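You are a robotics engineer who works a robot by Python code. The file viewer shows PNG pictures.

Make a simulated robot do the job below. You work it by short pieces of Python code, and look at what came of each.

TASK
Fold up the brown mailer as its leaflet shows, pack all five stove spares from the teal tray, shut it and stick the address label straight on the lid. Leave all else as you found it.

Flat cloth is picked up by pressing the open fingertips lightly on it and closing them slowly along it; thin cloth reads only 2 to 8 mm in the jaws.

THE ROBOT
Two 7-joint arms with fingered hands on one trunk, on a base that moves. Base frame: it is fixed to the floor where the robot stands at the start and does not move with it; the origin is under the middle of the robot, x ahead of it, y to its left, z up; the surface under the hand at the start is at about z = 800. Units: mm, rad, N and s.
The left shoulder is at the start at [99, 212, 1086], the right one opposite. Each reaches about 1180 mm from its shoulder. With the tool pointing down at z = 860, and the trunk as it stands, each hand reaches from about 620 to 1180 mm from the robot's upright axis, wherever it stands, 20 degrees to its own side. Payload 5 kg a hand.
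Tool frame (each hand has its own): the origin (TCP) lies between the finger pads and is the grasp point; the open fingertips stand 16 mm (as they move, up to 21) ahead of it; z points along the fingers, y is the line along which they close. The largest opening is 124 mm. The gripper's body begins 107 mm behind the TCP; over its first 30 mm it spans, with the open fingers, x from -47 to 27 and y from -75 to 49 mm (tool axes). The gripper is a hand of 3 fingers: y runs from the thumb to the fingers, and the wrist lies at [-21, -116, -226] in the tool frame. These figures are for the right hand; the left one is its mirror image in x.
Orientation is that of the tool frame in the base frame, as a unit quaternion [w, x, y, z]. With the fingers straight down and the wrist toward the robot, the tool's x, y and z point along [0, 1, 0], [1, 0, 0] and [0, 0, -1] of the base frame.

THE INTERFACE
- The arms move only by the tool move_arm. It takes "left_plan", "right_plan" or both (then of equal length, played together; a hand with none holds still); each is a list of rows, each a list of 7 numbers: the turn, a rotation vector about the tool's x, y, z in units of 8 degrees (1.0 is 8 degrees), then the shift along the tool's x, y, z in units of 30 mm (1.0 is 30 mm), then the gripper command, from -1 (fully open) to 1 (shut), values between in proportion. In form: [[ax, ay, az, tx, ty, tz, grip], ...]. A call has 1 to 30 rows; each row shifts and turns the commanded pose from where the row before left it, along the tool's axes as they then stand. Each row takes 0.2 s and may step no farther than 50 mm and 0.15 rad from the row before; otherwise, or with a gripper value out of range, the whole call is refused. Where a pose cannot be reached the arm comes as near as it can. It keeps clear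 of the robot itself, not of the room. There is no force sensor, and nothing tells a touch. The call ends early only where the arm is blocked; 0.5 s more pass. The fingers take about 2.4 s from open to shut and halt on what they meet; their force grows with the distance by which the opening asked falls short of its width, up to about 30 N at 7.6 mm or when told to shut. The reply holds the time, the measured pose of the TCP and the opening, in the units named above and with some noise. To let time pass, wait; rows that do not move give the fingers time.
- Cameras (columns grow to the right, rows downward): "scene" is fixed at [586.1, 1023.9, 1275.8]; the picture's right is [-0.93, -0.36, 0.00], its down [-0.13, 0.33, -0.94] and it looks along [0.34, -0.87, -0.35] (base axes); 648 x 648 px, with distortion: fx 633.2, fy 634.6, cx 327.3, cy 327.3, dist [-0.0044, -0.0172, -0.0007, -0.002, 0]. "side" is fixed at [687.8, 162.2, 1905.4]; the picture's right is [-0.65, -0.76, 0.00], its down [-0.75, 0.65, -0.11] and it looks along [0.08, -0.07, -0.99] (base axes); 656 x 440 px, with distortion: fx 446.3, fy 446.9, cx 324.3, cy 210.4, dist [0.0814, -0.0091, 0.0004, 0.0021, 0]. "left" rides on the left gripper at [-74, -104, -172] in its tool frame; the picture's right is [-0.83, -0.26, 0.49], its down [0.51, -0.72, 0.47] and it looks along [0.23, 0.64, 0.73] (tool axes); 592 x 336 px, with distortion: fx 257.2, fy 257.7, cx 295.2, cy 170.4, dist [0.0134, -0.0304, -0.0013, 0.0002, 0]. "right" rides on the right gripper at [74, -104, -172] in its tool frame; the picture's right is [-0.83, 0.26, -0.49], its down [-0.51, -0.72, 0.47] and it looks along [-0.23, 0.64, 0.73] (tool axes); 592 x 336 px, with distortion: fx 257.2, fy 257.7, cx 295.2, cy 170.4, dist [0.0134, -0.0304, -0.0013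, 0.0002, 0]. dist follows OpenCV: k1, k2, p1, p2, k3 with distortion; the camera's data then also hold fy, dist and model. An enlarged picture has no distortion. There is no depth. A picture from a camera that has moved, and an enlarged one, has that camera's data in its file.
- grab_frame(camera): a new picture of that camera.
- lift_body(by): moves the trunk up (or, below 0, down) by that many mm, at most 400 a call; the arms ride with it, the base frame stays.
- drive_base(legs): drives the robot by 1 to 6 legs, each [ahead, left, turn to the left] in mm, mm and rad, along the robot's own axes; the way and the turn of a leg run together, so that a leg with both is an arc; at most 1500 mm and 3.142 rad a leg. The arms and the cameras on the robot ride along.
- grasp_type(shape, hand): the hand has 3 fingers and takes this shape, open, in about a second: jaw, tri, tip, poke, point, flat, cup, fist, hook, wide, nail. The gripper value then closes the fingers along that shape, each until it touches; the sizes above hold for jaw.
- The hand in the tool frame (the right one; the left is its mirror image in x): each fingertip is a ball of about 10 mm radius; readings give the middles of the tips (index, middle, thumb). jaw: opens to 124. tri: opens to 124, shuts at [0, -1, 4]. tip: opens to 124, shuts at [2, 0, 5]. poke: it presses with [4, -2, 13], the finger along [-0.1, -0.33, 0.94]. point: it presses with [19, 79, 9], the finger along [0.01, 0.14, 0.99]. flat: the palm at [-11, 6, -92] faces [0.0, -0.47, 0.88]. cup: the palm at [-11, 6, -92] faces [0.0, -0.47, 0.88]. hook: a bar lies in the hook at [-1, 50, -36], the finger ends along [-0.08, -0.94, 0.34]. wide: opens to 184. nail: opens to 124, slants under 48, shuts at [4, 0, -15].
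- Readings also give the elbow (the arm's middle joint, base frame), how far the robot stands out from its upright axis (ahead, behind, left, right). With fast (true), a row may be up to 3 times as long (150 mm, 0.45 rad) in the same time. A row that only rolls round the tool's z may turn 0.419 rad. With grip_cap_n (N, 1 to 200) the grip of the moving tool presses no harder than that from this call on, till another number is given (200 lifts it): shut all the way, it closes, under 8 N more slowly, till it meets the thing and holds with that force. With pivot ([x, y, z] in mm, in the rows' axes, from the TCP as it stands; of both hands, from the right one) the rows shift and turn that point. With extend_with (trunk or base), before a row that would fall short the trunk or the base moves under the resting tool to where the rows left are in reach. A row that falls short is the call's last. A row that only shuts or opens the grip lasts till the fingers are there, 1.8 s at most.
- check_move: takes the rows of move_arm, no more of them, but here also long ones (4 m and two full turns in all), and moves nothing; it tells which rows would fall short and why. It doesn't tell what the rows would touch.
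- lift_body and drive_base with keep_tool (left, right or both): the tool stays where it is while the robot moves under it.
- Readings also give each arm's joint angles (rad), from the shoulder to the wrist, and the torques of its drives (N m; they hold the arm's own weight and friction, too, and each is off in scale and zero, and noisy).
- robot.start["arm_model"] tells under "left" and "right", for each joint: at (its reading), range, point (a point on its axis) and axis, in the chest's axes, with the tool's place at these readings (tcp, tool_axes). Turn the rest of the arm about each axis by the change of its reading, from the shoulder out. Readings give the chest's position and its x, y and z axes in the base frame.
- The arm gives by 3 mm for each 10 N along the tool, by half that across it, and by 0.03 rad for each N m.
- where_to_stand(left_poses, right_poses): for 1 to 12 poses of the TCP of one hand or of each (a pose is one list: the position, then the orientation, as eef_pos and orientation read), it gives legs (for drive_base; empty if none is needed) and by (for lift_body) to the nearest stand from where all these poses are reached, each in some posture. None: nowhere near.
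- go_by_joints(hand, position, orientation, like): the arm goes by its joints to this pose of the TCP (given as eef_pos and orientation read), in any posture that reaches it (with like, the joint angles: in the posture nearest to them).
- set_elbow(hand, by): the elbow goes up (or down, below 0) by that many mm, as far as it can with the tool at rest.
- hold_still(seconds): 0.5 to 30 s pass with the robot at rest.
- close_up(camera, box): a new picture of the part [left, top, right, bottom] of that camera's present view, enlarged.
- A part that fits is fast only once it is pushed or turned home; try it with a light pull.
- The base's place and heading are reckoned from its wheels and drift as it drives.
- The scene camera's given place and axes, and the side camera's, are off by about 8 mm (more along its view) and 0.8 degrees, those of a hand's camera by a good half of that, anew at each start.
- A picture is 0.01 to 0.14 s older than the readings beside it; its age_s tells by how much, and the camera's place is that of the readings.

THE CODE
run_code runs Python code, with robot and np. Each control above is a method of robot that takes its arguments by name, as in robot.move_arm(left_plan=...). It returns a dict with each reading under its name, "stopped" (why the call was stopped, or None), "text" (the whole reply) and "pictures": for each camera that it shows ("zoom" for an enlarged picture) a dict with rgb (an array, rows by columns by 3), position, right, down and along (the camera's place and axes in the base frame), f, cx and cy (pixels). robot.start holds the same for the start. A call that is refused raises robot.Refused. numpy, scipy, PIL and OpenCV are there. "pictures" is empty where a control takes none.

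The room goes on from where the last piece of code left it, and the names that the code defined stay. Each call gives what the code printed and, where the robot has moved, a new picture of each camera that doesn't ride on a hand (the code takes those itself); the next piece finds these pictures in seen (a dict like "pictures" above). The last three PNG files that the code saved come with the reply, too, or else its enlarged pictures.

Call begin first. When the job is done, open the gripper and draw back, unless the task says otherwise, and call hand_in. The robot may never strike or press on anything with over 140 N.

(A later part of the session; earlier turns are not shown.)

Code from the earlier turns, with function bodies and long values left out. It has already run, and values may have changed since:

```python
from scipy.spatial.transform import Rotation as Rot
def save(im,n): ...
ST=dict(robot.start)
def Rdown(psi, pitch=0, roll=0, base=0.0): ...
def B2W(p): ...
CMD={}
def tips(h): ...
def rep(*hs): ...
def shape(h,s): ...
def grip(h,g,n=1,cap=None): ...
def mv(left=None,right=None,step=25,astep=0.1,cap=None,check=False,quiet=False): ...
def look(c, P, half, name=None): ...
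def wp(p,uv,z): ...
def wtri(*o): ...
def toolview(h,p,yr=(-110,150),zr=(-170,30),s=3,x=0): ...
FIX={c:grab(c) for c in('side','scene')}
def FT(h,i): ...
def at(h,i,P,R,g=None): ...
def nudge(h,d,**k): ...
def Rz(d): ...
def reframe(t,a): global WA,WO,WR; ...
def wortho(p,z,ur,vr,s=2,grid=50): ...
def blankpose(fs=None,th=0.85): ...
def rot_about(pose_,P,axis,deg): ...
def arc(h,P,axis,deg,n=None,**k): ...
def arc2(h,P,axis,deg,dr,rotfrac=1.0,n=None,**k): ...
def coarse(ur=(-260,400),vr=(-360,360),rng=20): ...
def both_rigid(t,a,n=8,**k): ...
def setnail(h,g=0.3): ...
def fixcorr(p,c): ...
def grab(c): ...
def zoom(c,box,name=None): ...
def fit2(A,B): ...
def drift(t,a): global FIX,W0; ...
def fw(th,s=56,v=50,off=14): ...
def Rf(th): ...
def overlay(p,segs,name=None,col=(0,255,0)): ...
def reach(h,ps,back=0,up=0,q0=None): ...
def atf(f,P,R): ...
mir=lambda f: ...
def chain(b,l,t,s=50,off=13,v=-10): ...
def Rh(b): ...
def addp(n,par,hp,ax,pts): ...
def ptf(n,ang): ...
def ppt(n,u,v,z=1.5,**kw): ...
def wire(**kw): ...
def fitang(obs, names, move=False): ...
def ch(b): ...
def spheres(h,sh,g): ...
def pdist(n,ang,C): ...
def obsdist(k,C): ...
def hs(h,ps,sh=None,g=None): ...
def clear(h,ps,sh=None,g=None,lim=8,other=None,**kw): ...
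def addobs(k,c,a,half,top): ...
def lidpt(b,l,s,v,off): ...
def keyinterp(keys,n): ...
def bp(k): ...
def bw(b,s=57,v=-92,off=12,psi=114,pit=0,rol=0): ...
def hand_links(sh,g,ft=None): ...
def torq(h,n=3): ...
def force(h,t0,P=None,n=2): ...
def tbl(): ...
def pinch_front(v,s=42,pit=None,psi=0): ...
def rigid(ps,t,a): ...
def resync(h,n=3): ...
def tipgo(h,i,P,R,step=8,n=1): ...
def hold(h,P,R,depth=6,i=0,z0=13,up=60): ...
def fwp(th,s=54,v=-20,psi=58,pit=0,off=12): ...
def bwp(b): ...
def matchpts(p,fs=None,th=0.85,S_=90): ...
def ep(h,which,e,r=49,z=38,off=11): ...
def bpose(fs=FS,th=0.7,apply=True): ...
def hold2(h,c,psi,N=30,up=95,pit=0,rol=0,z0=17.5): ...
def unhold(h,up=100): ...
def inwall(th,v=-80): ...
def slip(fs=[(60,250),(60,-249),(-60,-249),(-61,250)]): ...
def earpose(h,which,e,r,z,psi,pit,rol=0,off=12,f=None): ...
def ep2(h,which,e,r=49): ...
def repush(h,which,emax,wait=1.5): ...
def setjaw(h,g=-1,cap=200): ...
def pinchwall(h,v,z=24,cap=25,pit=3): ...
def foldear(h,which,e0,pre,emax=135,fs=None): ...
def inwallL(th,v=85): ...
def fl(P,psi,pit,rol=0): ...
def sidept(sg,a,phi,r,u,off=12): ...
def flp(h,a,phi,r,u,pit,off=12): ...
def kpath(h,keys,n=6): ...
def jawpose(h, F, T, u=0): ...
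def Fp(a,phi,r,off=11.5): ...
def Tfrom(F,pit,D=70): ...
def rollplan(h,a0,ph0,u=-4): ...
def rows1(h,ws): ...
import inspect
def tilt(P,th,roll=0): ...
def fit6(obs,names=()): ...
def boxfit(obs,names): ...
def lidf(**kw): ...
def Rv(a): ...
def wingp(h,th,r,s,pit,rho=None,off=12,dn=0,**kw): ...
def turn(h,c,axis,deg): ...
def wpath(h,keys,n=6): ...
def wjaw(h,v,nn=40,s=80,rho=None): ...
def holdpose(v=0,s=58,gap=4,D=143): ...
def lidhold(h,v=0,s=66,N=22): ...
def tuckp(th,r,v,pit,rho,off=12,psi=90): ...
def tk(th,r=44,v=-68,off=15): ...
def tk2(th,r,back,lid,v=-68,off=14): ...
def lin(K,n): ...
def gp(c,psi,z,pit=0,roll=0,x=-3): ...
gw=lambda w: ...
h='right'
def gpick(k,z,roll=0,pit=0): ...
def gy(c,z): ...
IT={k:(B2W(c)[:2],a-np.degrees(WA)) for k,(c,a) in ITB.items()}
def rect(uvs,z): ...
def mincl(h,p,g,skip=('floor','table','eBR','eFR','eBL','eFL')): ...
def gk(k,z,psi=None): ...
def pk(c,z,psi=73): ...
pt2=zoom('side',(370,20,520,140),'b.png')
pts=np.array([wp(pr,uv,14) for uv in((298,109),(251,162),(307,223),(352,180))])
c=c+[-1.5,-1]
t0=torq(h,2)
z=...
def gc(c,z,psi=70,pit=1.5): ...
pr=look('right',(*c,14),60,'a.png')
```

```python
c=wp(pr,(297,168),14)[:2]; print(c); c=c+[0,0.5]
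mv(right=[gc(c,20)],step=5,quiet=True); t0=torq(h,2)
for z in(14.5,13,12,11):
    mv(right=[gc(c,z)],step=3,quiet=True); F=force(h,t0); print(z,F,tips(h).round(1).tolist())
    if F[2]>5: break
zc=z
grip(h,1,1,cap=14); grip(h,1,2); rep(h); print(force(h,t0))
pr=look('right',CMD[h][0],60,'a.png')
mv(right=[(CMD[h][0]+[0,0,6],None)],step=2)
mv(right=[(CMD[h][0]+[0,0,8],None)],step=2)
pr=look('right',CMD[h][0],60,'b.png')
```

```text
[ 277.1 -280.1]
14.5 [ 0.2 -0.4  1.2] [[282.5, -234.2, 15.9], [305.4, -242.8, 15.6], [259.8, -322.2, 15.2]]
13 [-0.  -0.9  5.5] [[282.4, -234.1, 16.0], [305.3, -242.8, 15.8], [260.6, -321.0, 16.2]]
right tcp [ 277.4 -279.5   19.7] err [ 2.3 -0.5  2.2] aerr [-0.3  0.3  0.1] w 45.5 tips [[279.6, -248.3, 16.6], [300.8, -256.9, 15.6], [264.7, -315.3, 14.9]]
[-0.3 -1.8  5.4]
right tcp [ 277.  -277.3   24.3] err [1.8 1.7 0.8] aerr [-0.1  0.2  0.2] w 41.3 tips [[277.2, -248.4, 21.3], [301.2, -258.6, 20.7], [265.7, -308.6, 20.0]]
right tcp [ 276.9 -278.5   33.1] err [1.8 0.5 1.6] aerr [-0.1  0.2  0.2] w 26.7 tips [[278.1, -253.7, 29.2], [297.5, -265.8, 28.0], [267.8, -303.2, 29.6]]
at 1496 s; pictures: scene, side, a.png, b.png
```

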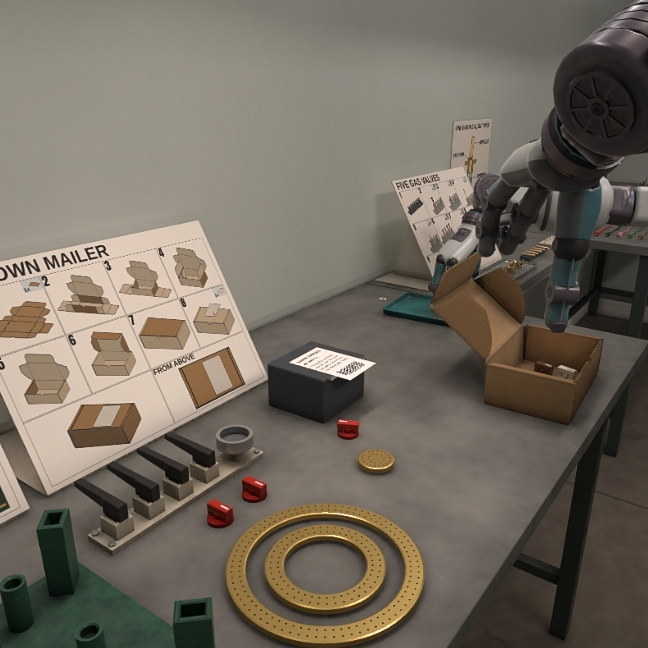

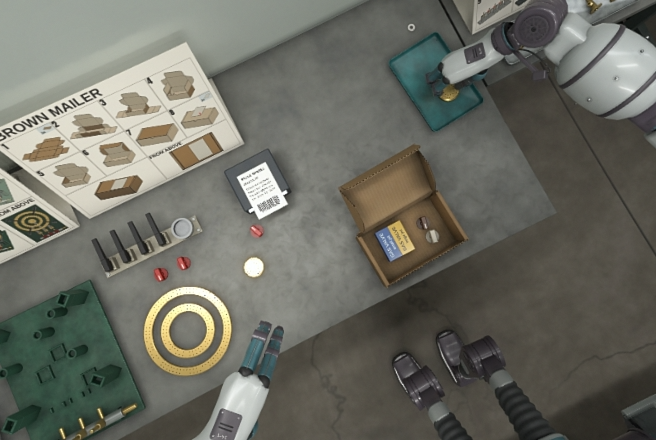

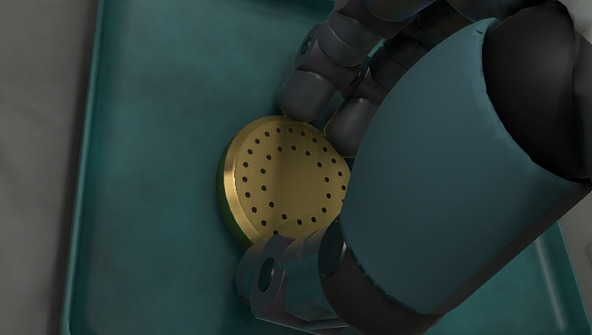

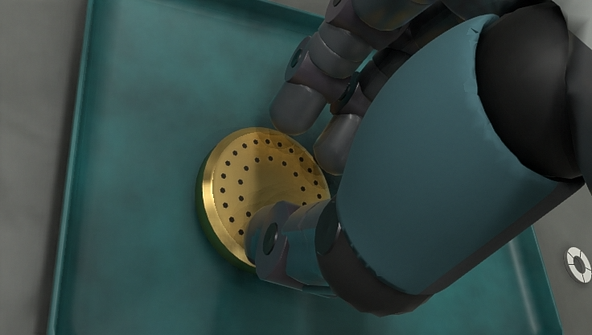

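```python
grip(h,gw(68),2,cap=200)
mv(right=[gc(c,60),gp((330,-250),10,130)],quiet=True)
shape(h,'nail')
for g,nm in((-1,None),(-0.1,'a.png'),(0.1,'b.png'),(0.3,'c.png')):
    grip(h,g,3); print(g,ST['right_gripper_width'],ST['right_fingertips'])
    if nm: pc=look('scene',CMD[h][0]+[0,0,25],65,nm)
```

```text
-1 124.0 [[0.3, 70.9, 3.2], [-12.9, -3.4, -56.1], [0.2, -72.3, 2.2]]
-0.1 69.4 [[0.6, 44.2, 1.5], [-12.6, -4.0, -57.3], [-2.3, -45.1, 1.3]]
0.1 55.6 [[2.6, 37.2, -8.1], [-13.3, -4.4, -56.4], [1.0, -37.3, -10.4]]
0.3 42.2 [[2.5, 32.2, -13.6], [-13.3, -4.4, -56.4], [3.2, -31.4, -16.1]]
at 1510 s; pictures: scene, side, a.png, b.png, c.png
```

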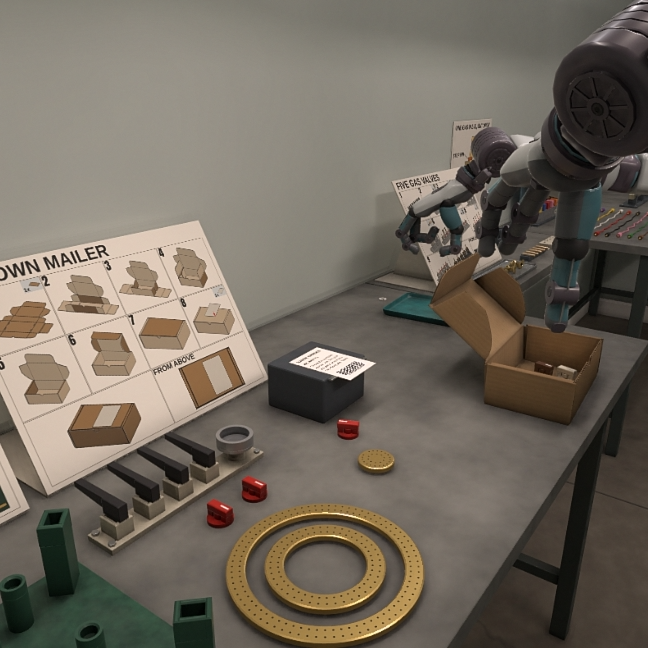

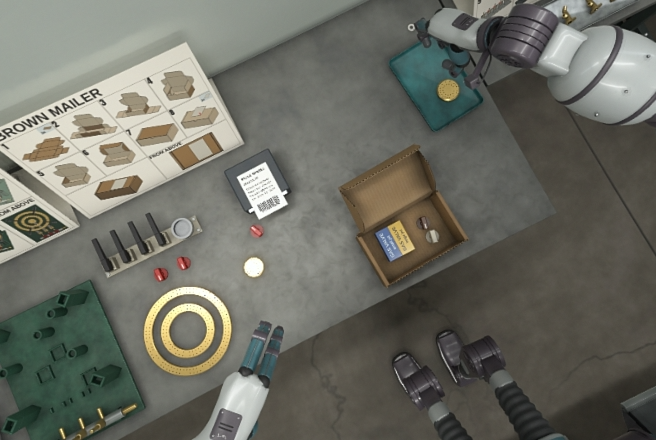

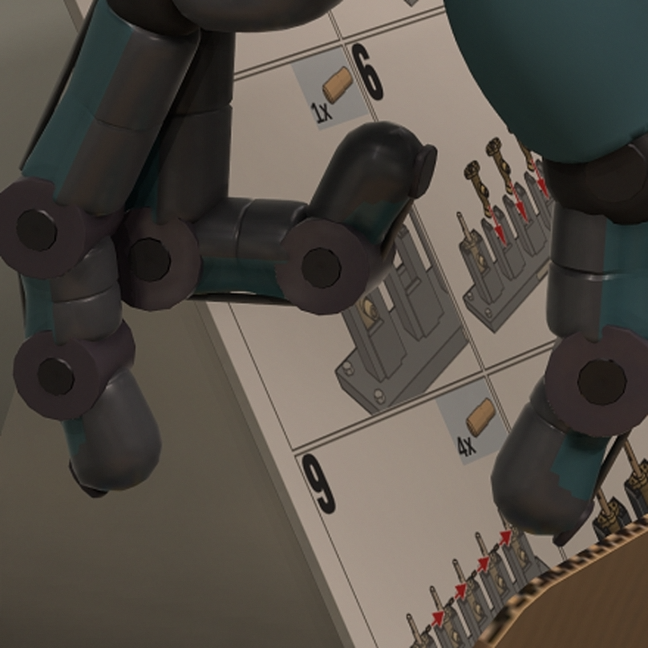

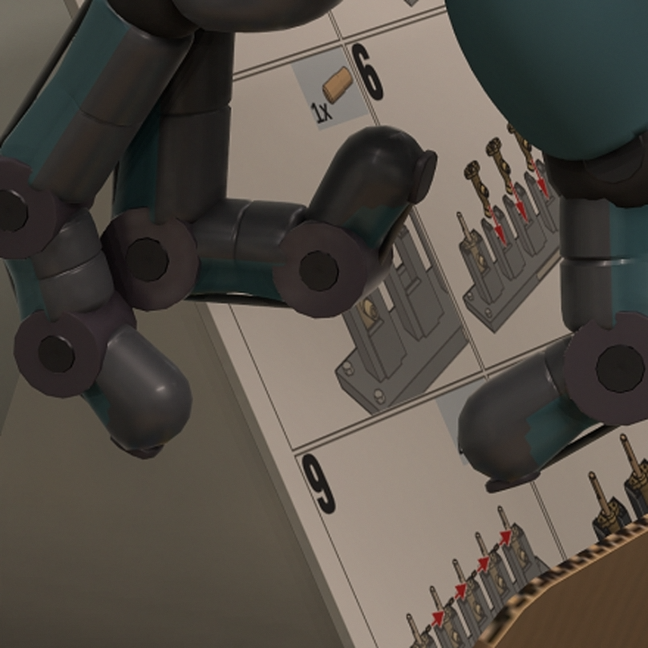

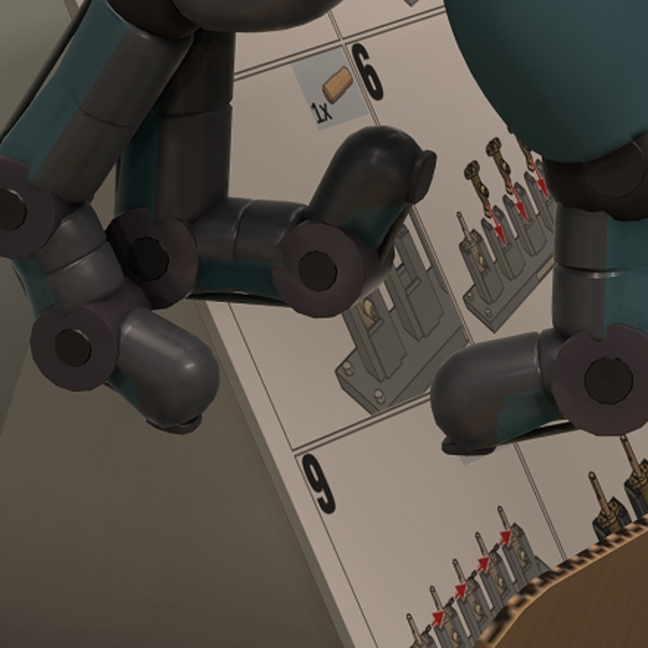

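```python
grip(h,-1,1); shape(h,'tip'); grip(h,-1,2)
for g in(-0.15,0.0,0.2): grip(h,g,3); print(g,ST['right_gripper_width'],ST['right_fingertips'])
pc=look('scene',CMD[h][0]+[0,0,25],65,'a.png')
pt2=zoom('side',(370,20,520,140),'b.png')
for ro in(-50,-60,-65):
  for psi in(70,90):
    p=gp((279,-283),psi,13,0,ro,2.5); C,r_,N=hs(h,p,'tip',0.2)
    print(ro,psi,reach(h,[p])[0],{n:round(float((C[:,2]-r_)[N==n].min()),1) for n in np.unique(N)})
```

```text
-0.15 70.8 [[0.3, 44.9, 5.2], [-13.3, -4.1, -56.7], [0.2, -47.6, 3.4]]
0.0 62.2 [[-0.1, 40.2, 4.9], [-13.3, -4.1, -56.7], [-0.4, -42.1, 3.6]]
0.2 49.0 [[0.4, 35.1, 4.4], [-13.3, -4.1, -56.7], [-0.3, -35.5, 3.9]]
-50 70 ['0.68'] {np.str_('I1'): 25.2, np.str_('I2'): 8.6, np.str_('I3'): 4.4, np.str_('M1'): 39.9, np.str_('M2'): 39.9, np.str_('M3'): 47.0, np.str_('T1'): 36.2, np.str_('T2'): 13.3, np.str_('T3'): 1.0, np.str_('cam'): 51.7, np.str_('palm'): 56.8, np.str_('wrist'): 92.5}
-50 90 ['0.82'] {np.str_('I1'): 25.2, np.str_('I2'): 8.6, np.str_('I3'): 4.4, np.str_('M1'): 39.9, np.str_('M2'): 39.9, np.str_('M3'): 47.0, np.str_('T1'): 36.2, np.str_('T2'): 13.3, np.str_('T3'): 1.0, np.str_('cam'): 51.7, np.str_('palm'): 56.8, np.str_('wrist'): 92.5}
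-60 70 ['0.64'] {np.str_('I1'): 18.5, np.str_('I2'): 6.8, np.str_('I3'): 4.6, np.str_('M1'): 35.9, np.str_('M2'): 35.9, np.str_('M3'): 41.5, np.str_('T1'): 27.3, np.str_('T2'): 10.1, np.str_('T3'): 0.8, np.str_('cam'): 19.3, np.str_('palm'): 40.5, np.str_('wrist'): 69.7}
-60 90 ['0.61'] {np.str_('I1'): 18.5, np.str_('I2'): 6.8, np.str_('I3'): 4.6, np.str_('M1'): 35.9, np.str_('M2'): 35.9, np.str_('M3'): 41.5, np.str_('T1'): 27.3, np.str_('T2'): 10.1, np.str_('T3'): 0.8, np.str_('cam'): 19.3, np.str_('palm'): 40.5, np.str_('wrist'): 69.7}
-65 70 ['0.63'] {np.str_('I1'): 14.9, np.str_('I2'): 5.9, np.str_('I3'): 4.6, np.str_('M1'): 33.5, np.str_('M2'): 33.5, np.str_('M3'): 38.3, np.str_('T1'): 22.5, np.str_('T2'): 8.3, np.str_('T3'): 0.7, np.str_('cam'): 2.8, np.str_('palm'): 31.8, np.str_('wrist'): 57.3}
-65 90 ['0.77'] {np.str_('I1'): 14.9, np.str_('I2'): 5.9, np.str_('I3'): 4.6, np.str_('M1'): 33.5, np.str_('M2'): 33.5, np.str_('M3'): 38.3, np.str_('T1'): 22.5, np.str_('T2'): 8.3, np.str_('T3'): 0.7, np.str_('cam'): 2.8, np.str_('palm'): 31.8, np.str_('wrist'): 57.3}
at 1524 s; pictures: scene, side, a.png, b.png
```

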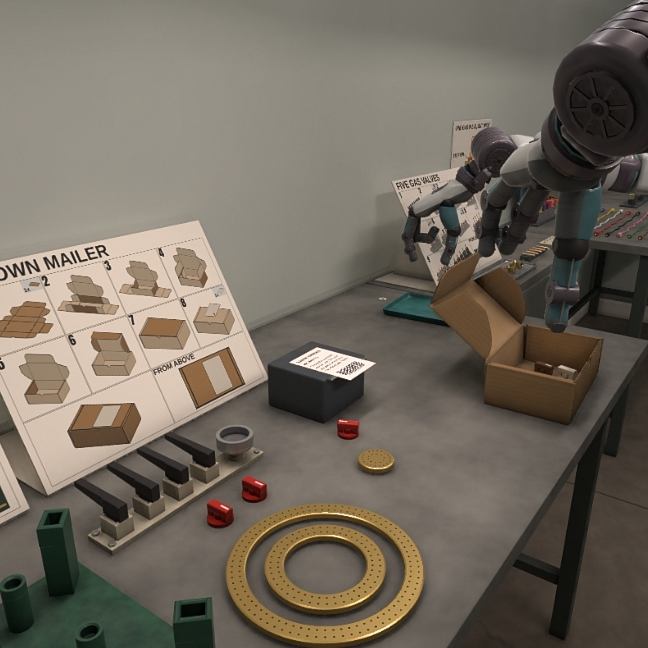

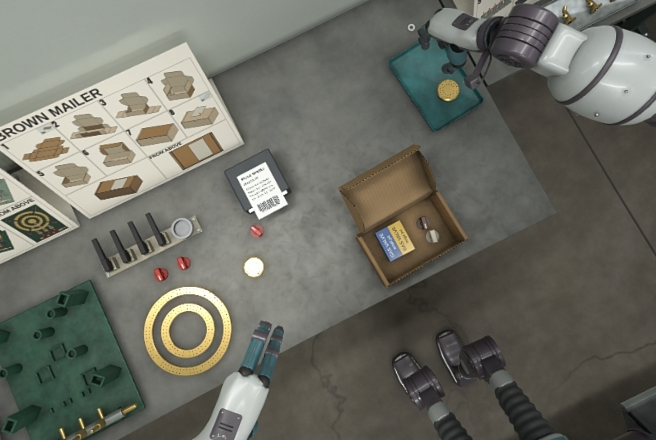

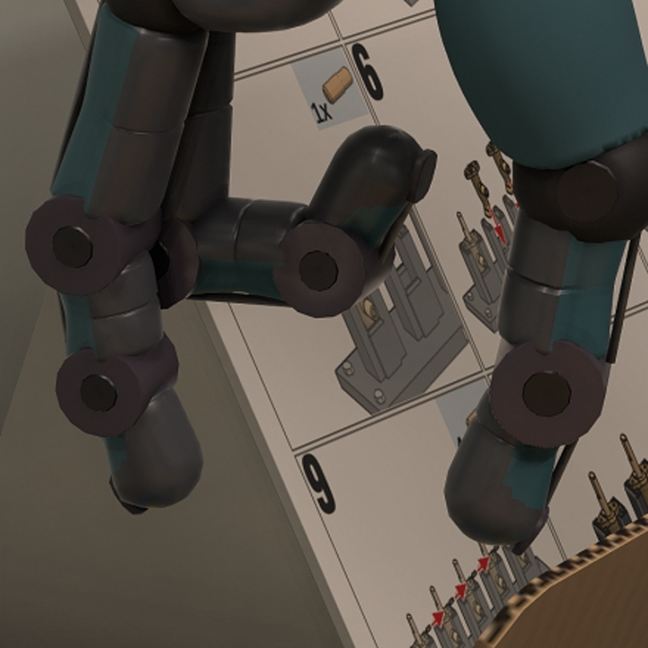

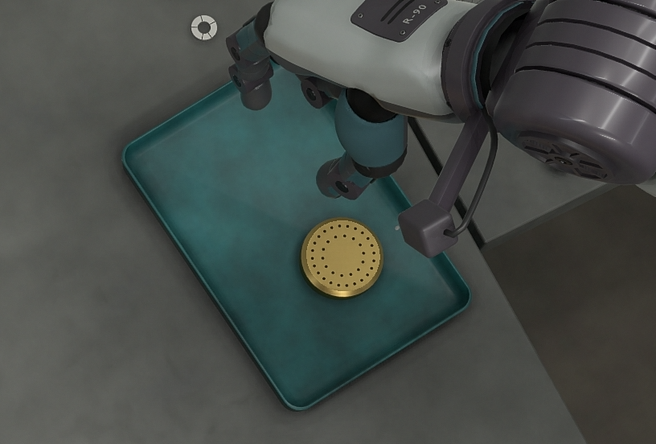

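```python
c=wp(pt2,(343,256),14)[:2]+[2.5,-1]; print(c)
grip(h,-0.06,3); print(ST['right_fingertips'])
def gt(c,z,ro=-57,psi=75,pit=0):
    R=Rdown(psi,0,ro); R=Rot.from_rotvec(np.radians(pit)*np.array([np.sin(np.radians(psi)),-np.cos(np.radians(psi)),0])).as_matrix()@R
    return (np.array([c[0],c[1],z])-R@[0,-0.5,4.3],R)
path=[gt((300,-280),130,-20,45),gt(c,110,-45,70),gt(c,60),gt(c,13)]
print(reach(h,path)[0])
for p in path: print(clear(h,p,'tip',0,lim=25))
mv(right=path[:3]); resync(h,2)
mv(right=[gt(c,34)],step=8)
pr=look('right',(*c,14),55,'a.png')
ps=look('side',(*c,14),80,'b.png')
```

```text
[ 273.5 -283.2]
[[0.7, 42.5, 5.3], [-13.3, -4.1, -56.7], [-1.0, -44.0, 3.4]]
['0.83', '0.63', '0.62', '0.66']


T3-tray:7 I3-tray:12 I2-tray:15 T2-tray:18
I1-tray:-12 I2-tray:-12 T2-tray:-12 I3-tray:-10 T1-tray:-10 T3-tray:-10 M1-tray:-3 M2-tray:-3 T3-table:-2
right tcp [ 272.5 -280.4   63.6] err [2.3 1.4 1.3] aerr [-0.   0.2  0.3] w 62.3 tips [[287.2, -240.3, 60.1], [232.6, -274.1, 105.8], [265.0, -323.9, 61.3]]
right tcp [ 269.6 -281.9   35.4] err [-0.5 -0.1 -0.9] aerr [-0.   0.2  0.3] w 62.3 tips [[284.4, -241.8, 31.9], [229.7, -275.6, 77.6], [262.2, -325.4, 33.1]]
at 1533 s; pictures: scene, side, a.png, b.png
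```

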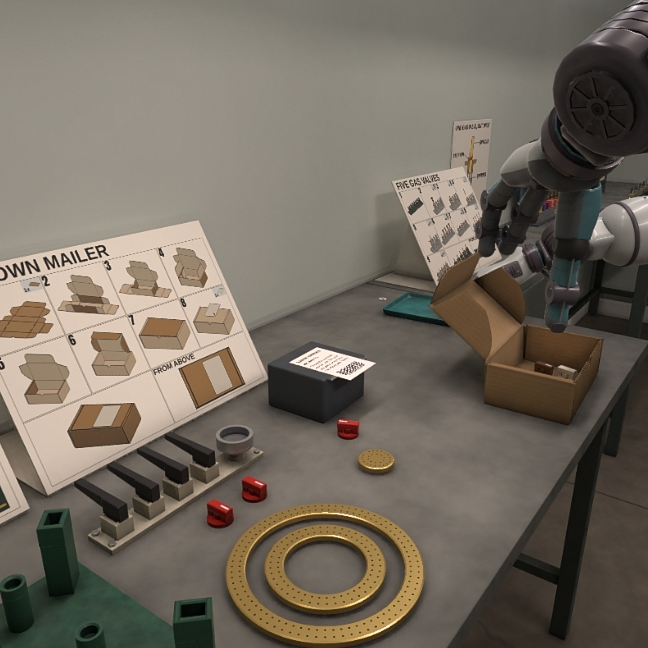

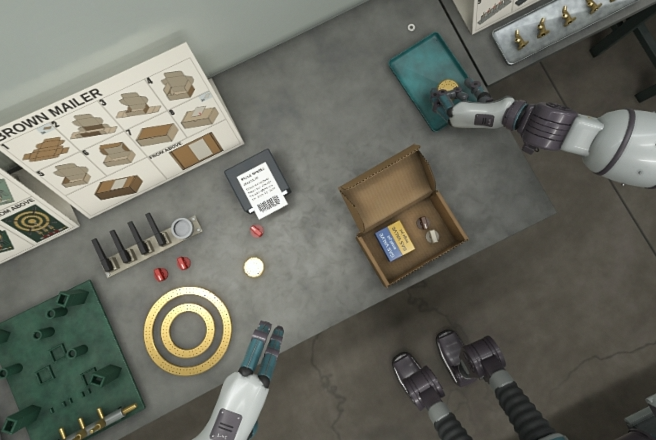

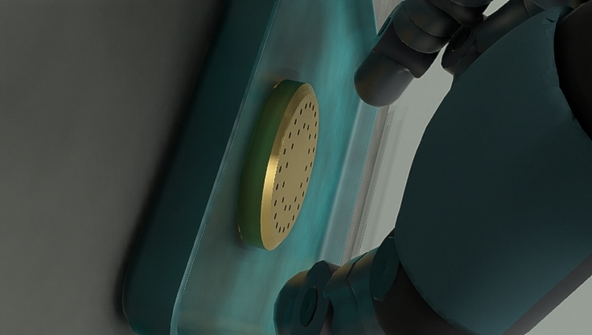

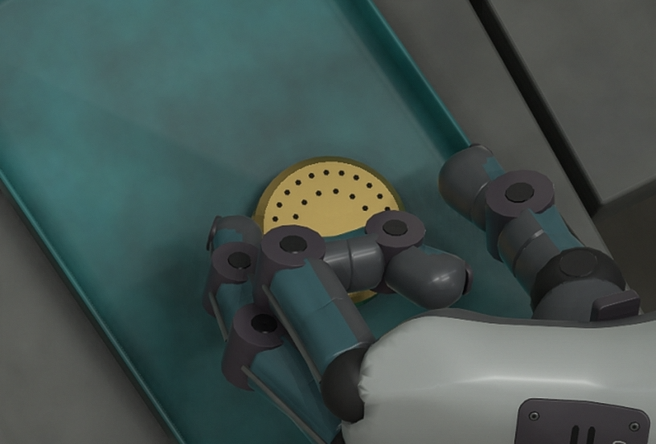

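```python
cc=wp(ps,(329,229),14); th_=wp(ps,(466,179),33); print(cc,th_,tips(h)[2], 'tri',wtri((ps,(329,229)),(pr,(296,168))))
bias=tips(h)[2][:2]-th_[:2]; print(bias)
c=cc[:2]+bias; print(c)
mv(right=[gt(c,19,pit=0.8)],step=4); t0=torq(h,2)
for z in(15,13.5,12,11,10):
    mv(right=[gt(c,z,pit=0.8)],step=3,quiet=True); F=force(h,t0); print(z,F,tips(h)[[0,2]].round(1).tolist())
    if F[2]>3.5: break
pr=look('right',(*c,14),55,'a.png')
ps=look('side',(*c,14),80,'b.png')
```

```text
[ 271.8 -281.    14. ] [ 259.4 -324.2   33. ] [ 262.2 -325.4   33.1] tri (array([ 272.4, -282.5,   13.4]), [1.2, 1.2])
[ 2.8 -1.2]
[ 274.6 -282.3]
right tcp [ 271.3 -280.9   21.5] err [ 0.  -0.1  0.2] aerr [-0.1  0.3 -0.4] w 62.3 tips [[286.5, -241.0, 18.5], [231.4, -274.7, 63.6], [263.3, -324.4, 18.6]]
15 [-3.5 -1.1  2.5] [[286.3, -241.0, 13.5], [263.3, -324.1, 14.6]]
13.5 [-2.4 -1.1  3.9] [[286.1, -241.4, 12.6], [263.8, -324.8, 14.1]]
at 1539 s; pictures: scene, side, a.png, b.png
```

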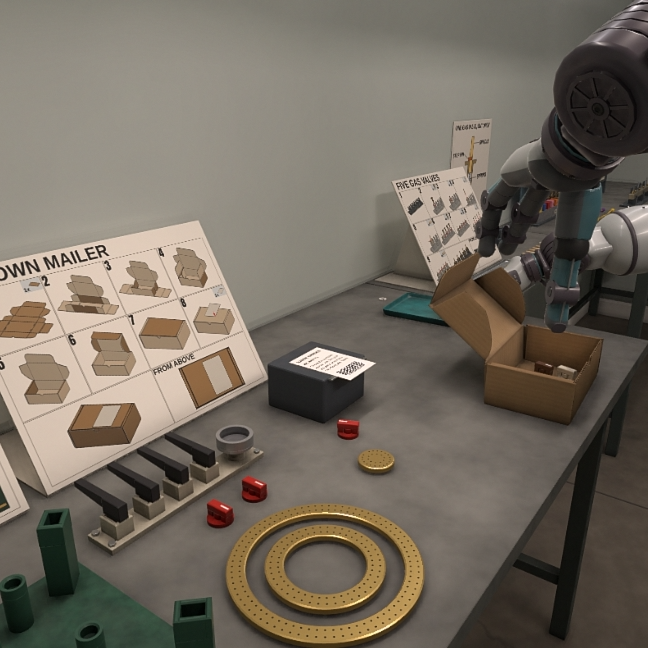

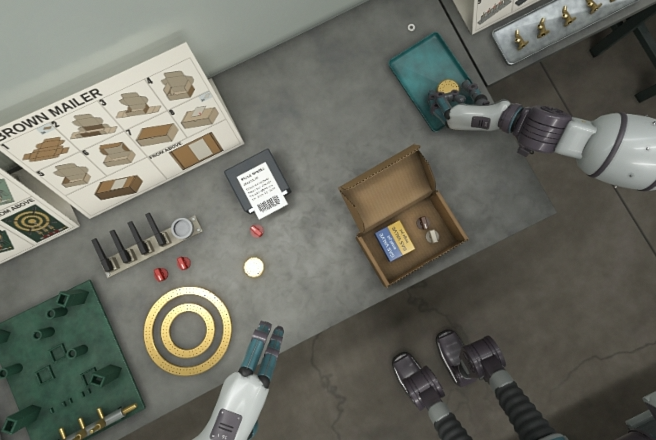

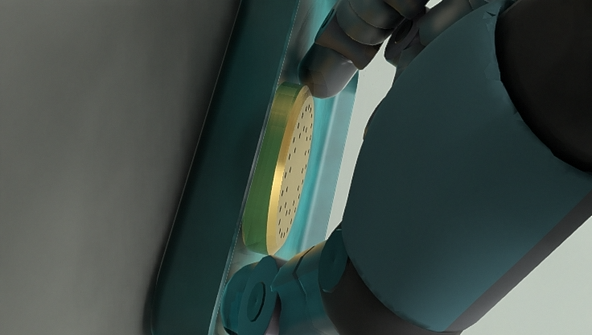

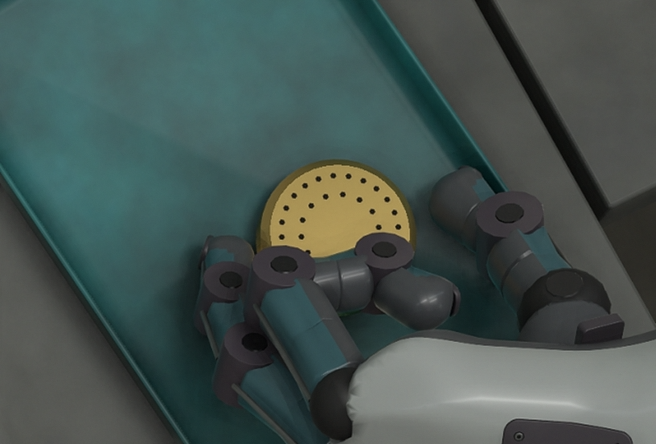

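```python
mv(right=[gt(c,12.5,pit=1.2)],step=3,quiet=True)
grip(h,1,1,cap=14); grip(h,1,2); rep(h); print(force(h,t0))
pr=look('right',(*c,14),55,'a.png')
mv(right=[(CMD[h][0]+[0,0,6],None)],step=2)
mv(right=[(CMD[h][0]+[0,0,8],None)],step=2)
pr=look('right',(*c,24),55,'b.png')
```

```text
right tcp [ 270.1 -280.9   16.4] err [-1.1  0.   1.5] aerr [ 0.   0.1 -0.2] w 48.2 tips [[282.7, -249.8, 13.8], [219.7, -272.4, 64.9], [264.5, -317.5, 15.9]]
[-0.5 -0.3  4.3]
right tcp [ 271.8 -280.    25. ] err [0.6 0.9 4.1] aerr [ 0.  -0.1 -0.1] w 32.8 tips [[279.7, -260.8, 22.1], [220.7, -269.9, 74.2], [268.0, -299.8, 26.1]]
right tcp [ 271.  -281.6   27.5] err [-0.2 -0.7 -1.4] aerr [-0.1  0.1 -0.2] w 25.0 tips [[276.0, -267.3, 23.6], [223.1, -272.2, 75.2], [267.0, -299.4, 25.4]]
at 1547 s; pictures: scene, side, a.png, b.png
```

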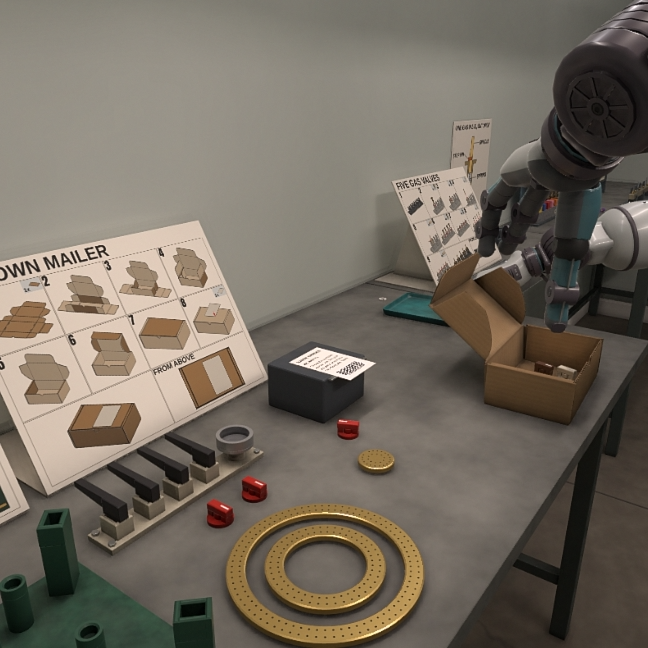

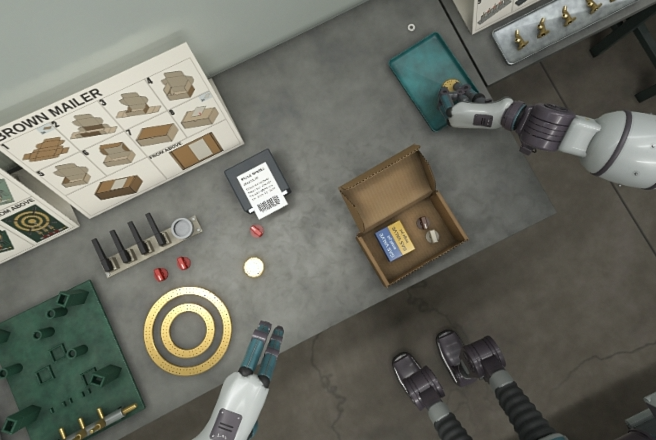

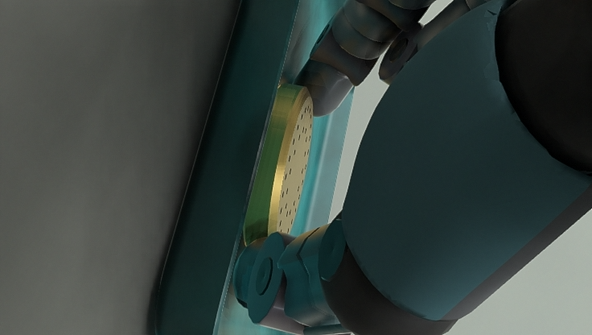

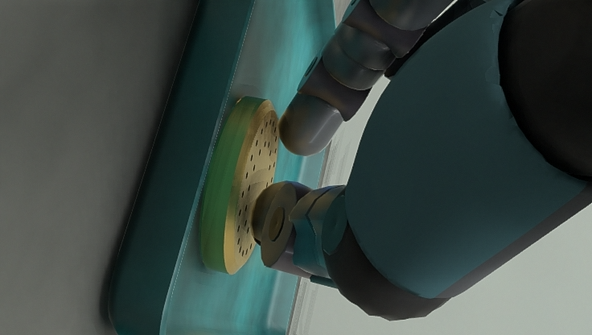

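```python
grip(h,-0.1,2,cap=200)
mv(right=[gt(c,40)],step=6,quiet=True)
mv(right=[gt(c+[-45,25],45)],step=10,quiet=True)
pr=look('right',(270,-288,10),33,'a.png')
mv(right=[gt(c+[-90,35],70)],step=15,quiet=True)
ps=look('side',(270,-288,14),80,'b.png')
```

```text
at 1554 s; pictures: scene, side, a.png, b.png
```

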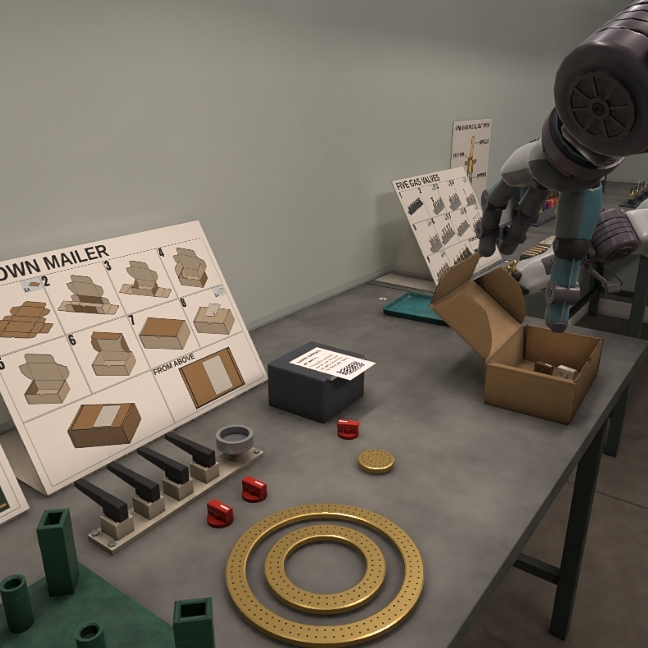

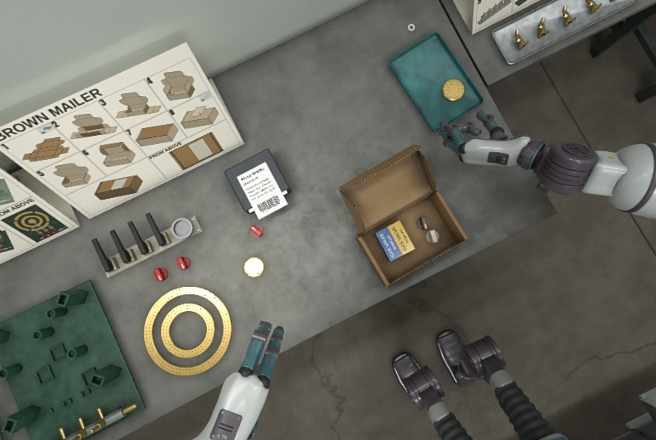

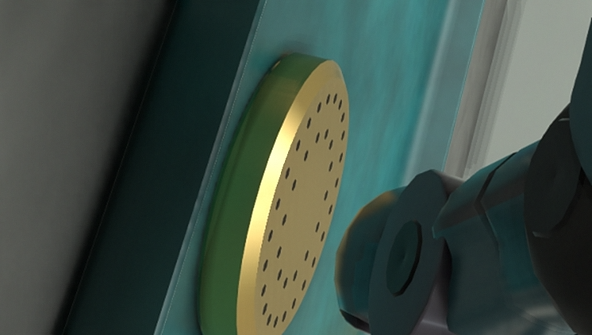

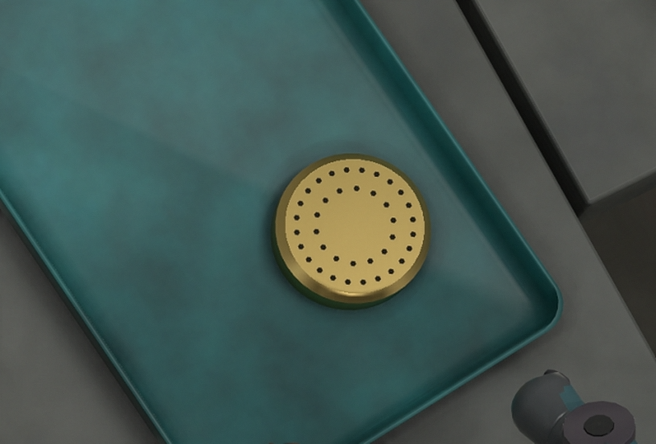

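```python
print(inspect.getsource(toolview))
cc=wp(ps,(354,226),13.5); print(cc,[wp(ps,uv,10) for uv in((277,228),(431,228))])
P=np.array([330,-230,190.]); cam=B2W(FIX['scene']['position']); x=cam-P; x/=np.linalg.norm(x); y=np.cross([0,0,-1],x); y/=np.linalg.norm(y); R=np.c_[x,y,np.cross(x,y)]; print(R, reach(h,[(P,R)])[0])
mv(right=[gt((220,-270),130,-30,55),gp((300,-260),20,170),(P,R)],quiet=True)
grip(h,-1,1); setnail(h,0.14); resync(h,2)
ims=[]
for g in(0.14,0.26,0.4):
    grip(h,g,4); print(g,ST['right_gripper_width'],ST['right_fingertips'])
    pc=look('scene',P+[0,0,12],62); ims.append(toolview(h,pc,(-60,60),(-40,15),8))
print(type(ims[0]),np.shape(ims[0]))
save(np.vstack([np.asarray(i) for i in ims]),'a.png')
```

```text
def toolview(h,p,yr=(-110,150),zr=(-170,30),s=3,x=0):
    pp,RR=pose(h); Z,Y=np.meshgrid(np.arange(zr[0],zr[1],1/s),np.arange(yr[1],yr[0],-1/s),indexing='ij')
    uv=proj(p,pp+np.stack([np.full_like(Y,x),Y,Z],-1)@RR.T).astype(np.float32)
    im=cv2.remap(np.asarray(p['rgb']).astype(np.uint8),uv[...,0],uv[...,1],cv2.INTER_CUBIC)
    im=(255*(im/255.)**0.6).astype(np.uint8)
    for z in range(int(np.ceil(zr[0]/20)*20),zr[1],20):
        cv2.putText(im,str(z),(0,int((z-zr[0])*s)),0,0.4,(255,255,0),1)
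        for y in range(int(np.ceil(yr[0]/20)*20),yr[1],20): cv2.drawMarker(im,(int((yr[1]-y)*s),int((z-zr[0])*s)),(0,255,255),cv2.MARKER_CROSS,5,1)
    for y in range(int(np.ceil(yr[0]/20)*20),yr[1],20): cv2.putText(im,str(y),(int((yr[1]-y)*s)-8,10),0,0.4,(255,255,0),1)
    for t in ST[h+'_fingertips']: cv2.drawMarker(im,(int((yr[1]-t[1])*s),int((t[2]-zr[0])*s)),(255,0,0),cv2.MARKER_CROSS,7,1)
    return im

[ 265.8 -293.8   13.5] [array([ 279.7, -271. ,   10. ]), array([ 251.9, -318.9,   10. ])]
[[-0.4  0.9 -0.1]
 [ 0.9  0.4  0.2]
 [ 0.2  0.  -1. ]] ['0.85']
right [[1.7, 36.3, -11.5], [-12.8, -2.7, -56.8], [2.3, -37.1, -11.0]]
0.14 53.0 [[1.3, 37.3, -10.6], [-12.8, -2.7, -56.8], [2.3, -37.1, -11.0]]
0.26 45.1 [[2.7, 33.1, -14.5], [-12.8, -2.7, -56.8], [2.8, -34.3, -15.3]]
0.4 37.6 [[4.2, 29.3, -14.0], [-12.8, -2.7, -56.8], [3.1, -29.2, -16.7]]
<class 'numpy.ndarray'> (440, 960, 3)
at 1574 s; pictures: scene, side, a.png
```

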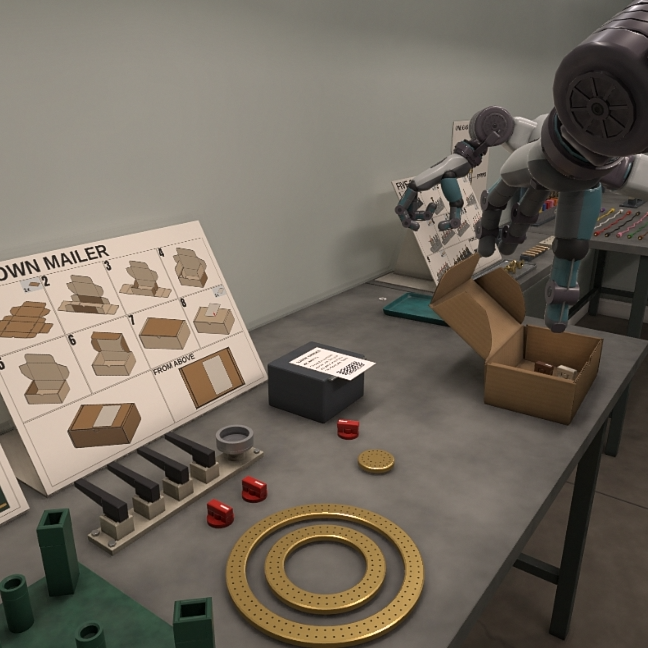

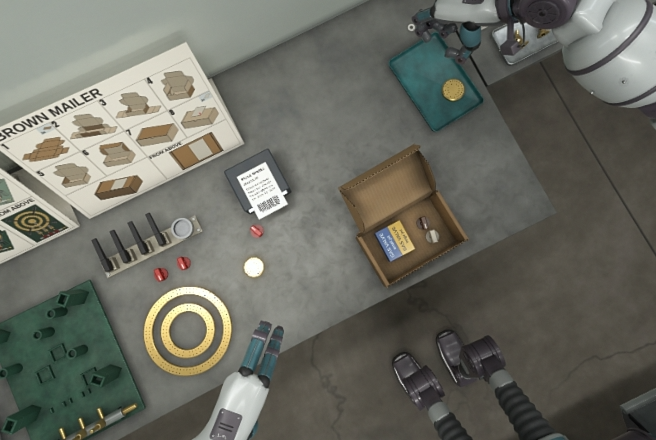

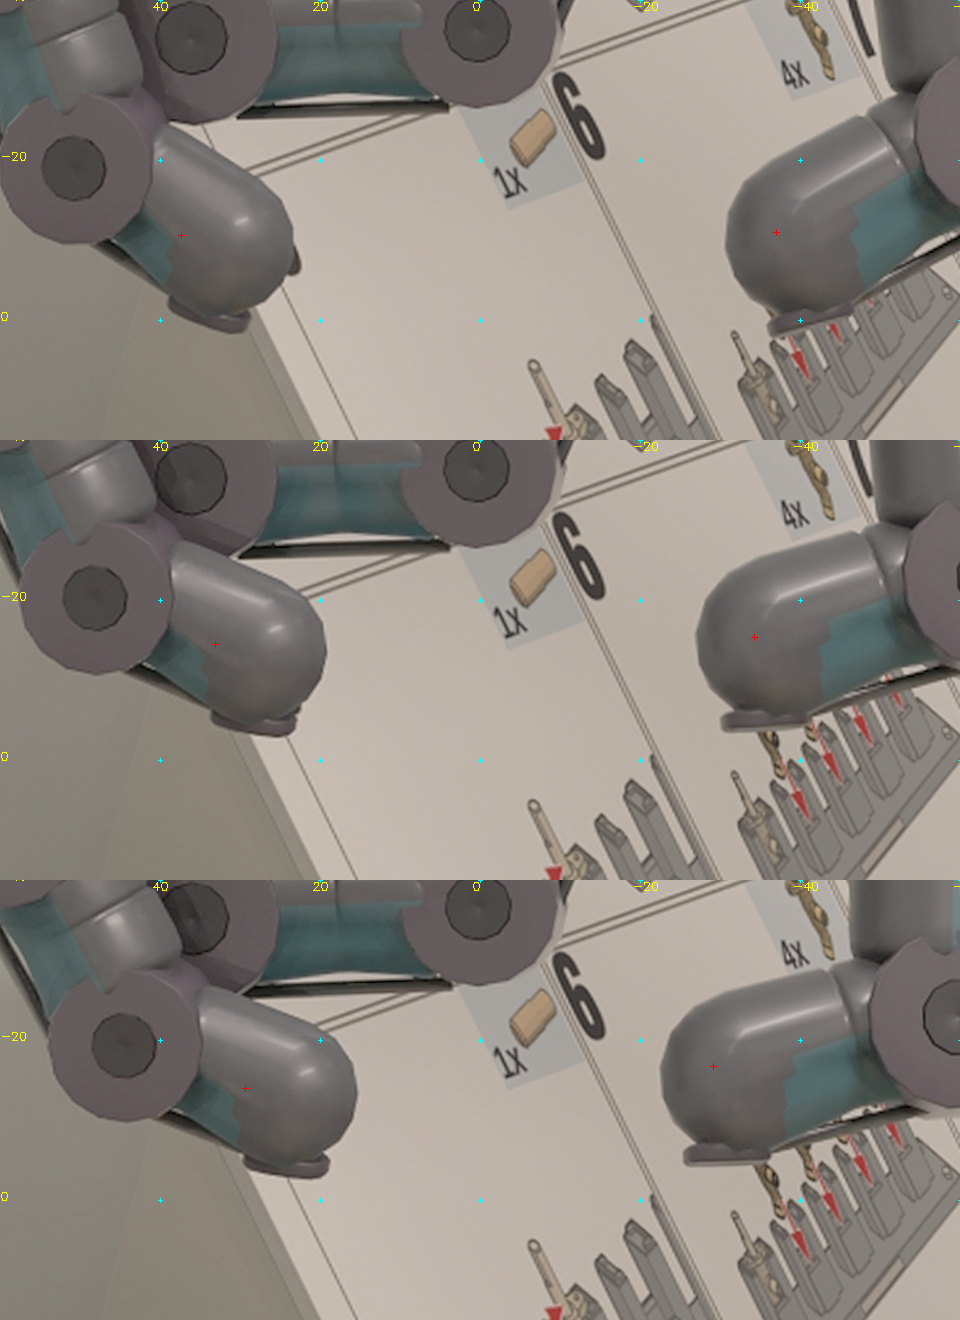

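```python
grip(h,-1,1); shape(h,'tip'); grip(h,-1,1); grip(h,-0.12,3); print(ST['right_fingertips'])
c=np.array([268.3,-295.])
def gu(c,z,psi=10,pit=0): return gp(c,psi,z,pit,0,0)
mv(right=[gu(c,90)],quiet=True); resync(h,2)
mv(right=[gu(c,24)],step=10,quiet=True); mv(right=[gu(c,16.5)],step=3)
grip(h,0.12,2,cap=5); rep(h)
c2=np.array([296,-268.])
mv(right=[gu(c2,16.5)],step=4)
grip(h,-0.12,2,cap=200)
mv(right=[gu(c2,70)],step=10,quiet=True)
grip(h,-1,1); setnail(h,0.12)
pr=look('right',(*c2,14),55,'a.png')
ps=look('side',(*c2,14),110,'b.png')
```

```text
[[-0.2, 44.5, 5.0], [-12.8, -2.7, -56.8], [-0.3, -44.9, 3.9]]
right tcp [ 266.6 -294.5   22. ] err [-1.7  0.5  1. ] aerr [ 0.3 -0.1  0.1] w 69.6 tips [[310.4, -286.9, 17.1], [266.1, -307.9, 78.7], [222.4, -302.7, 18.0]]
right tcp [ 266.6 -294.5   22. ] err [-1.7  0.5  1. ] aerr [ 0.3 -0.1  0.1] w 54.4 tips [[302.0, -288.1, 17.1], [266.1, -307.9, 78.7], [229.2, -301.4, 17.6]]
right tcp [ 294.9 -267.6   23.2] err [-1.1  0.4  2.2] aerr [ 0.3 -0.1  0.1] w 52.6 tips [[330.4, -261.1, 18.3], [294.4, -281.0, 79.9], [257.2, -274.3, 18.7]]
right [[2.6, 36.6, -7.9], [-12.4, -4.2, -58.3], [2.9, -36.1, -10.4]]
at 1605 s; pictures: scene, side, a.png, b.png
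```

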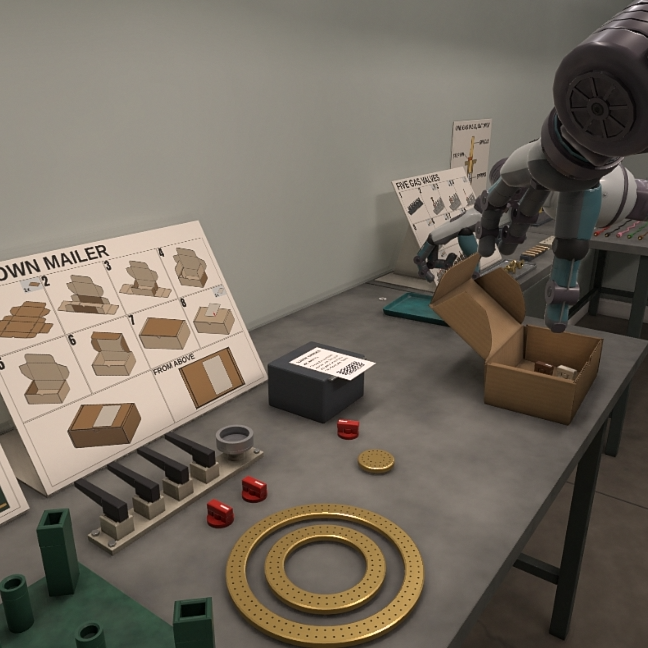

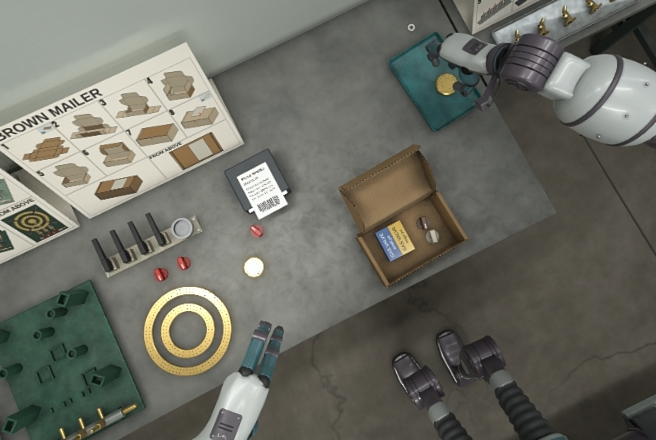

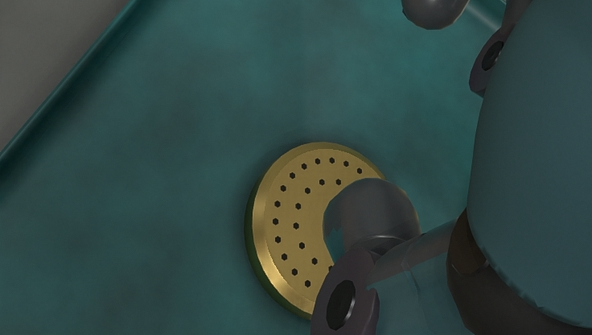

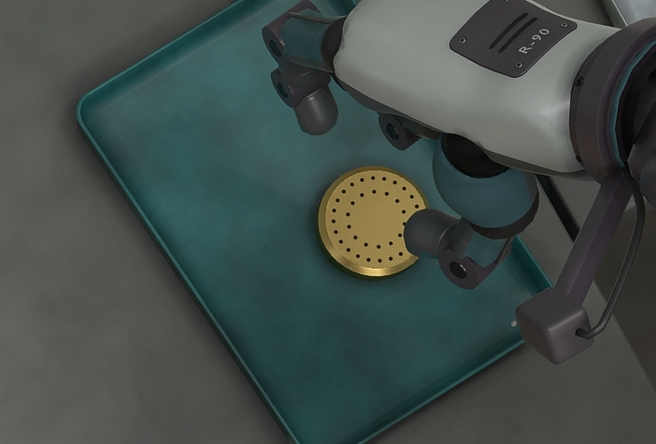

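```python
cc=wp(ps,(376,219),13.5); print(cc); c=cc[:2]+[2.5,-1.2]
def gn(c,z,psi=10,pit=0.7):
    R=Rdown(psi,pit); return (np.array([c[0],c[1],z])-R@[2.8,-0.4,-3.5],R)   # z: nail bottoms' height at g=0.25
grip(h,0.04,2); print(ST['right_fingertips'])
mv(right=[gn(c,45)],step=10,quiet=True); resync(h,2)
mv(right=[gn(c,27)],step=6); t0=torq(h,2)
pr=look('right',(*c,14),50,'a.png')
ps=look('side',(*c,14),80,'b.png')
```

```text
[ 286.3 -287.7   13.5]
[[1.4, 40.5, -5.3], [-13.1, -4.3, -57.1], [1.1, -41.3, -7.1]]
right tcp [ 288.8 -291.4   23.8] err [-0.9  0.2  0.3] aerr [-0.1 -0.1  0.1] w 59.6 tips [[326.5, -283.0, 29.7], [286.1, -305.0, 80.9], [247.9, -297.5, 30.3]]
at 1612 s; pictures: scene, side, a.png, b.png
```

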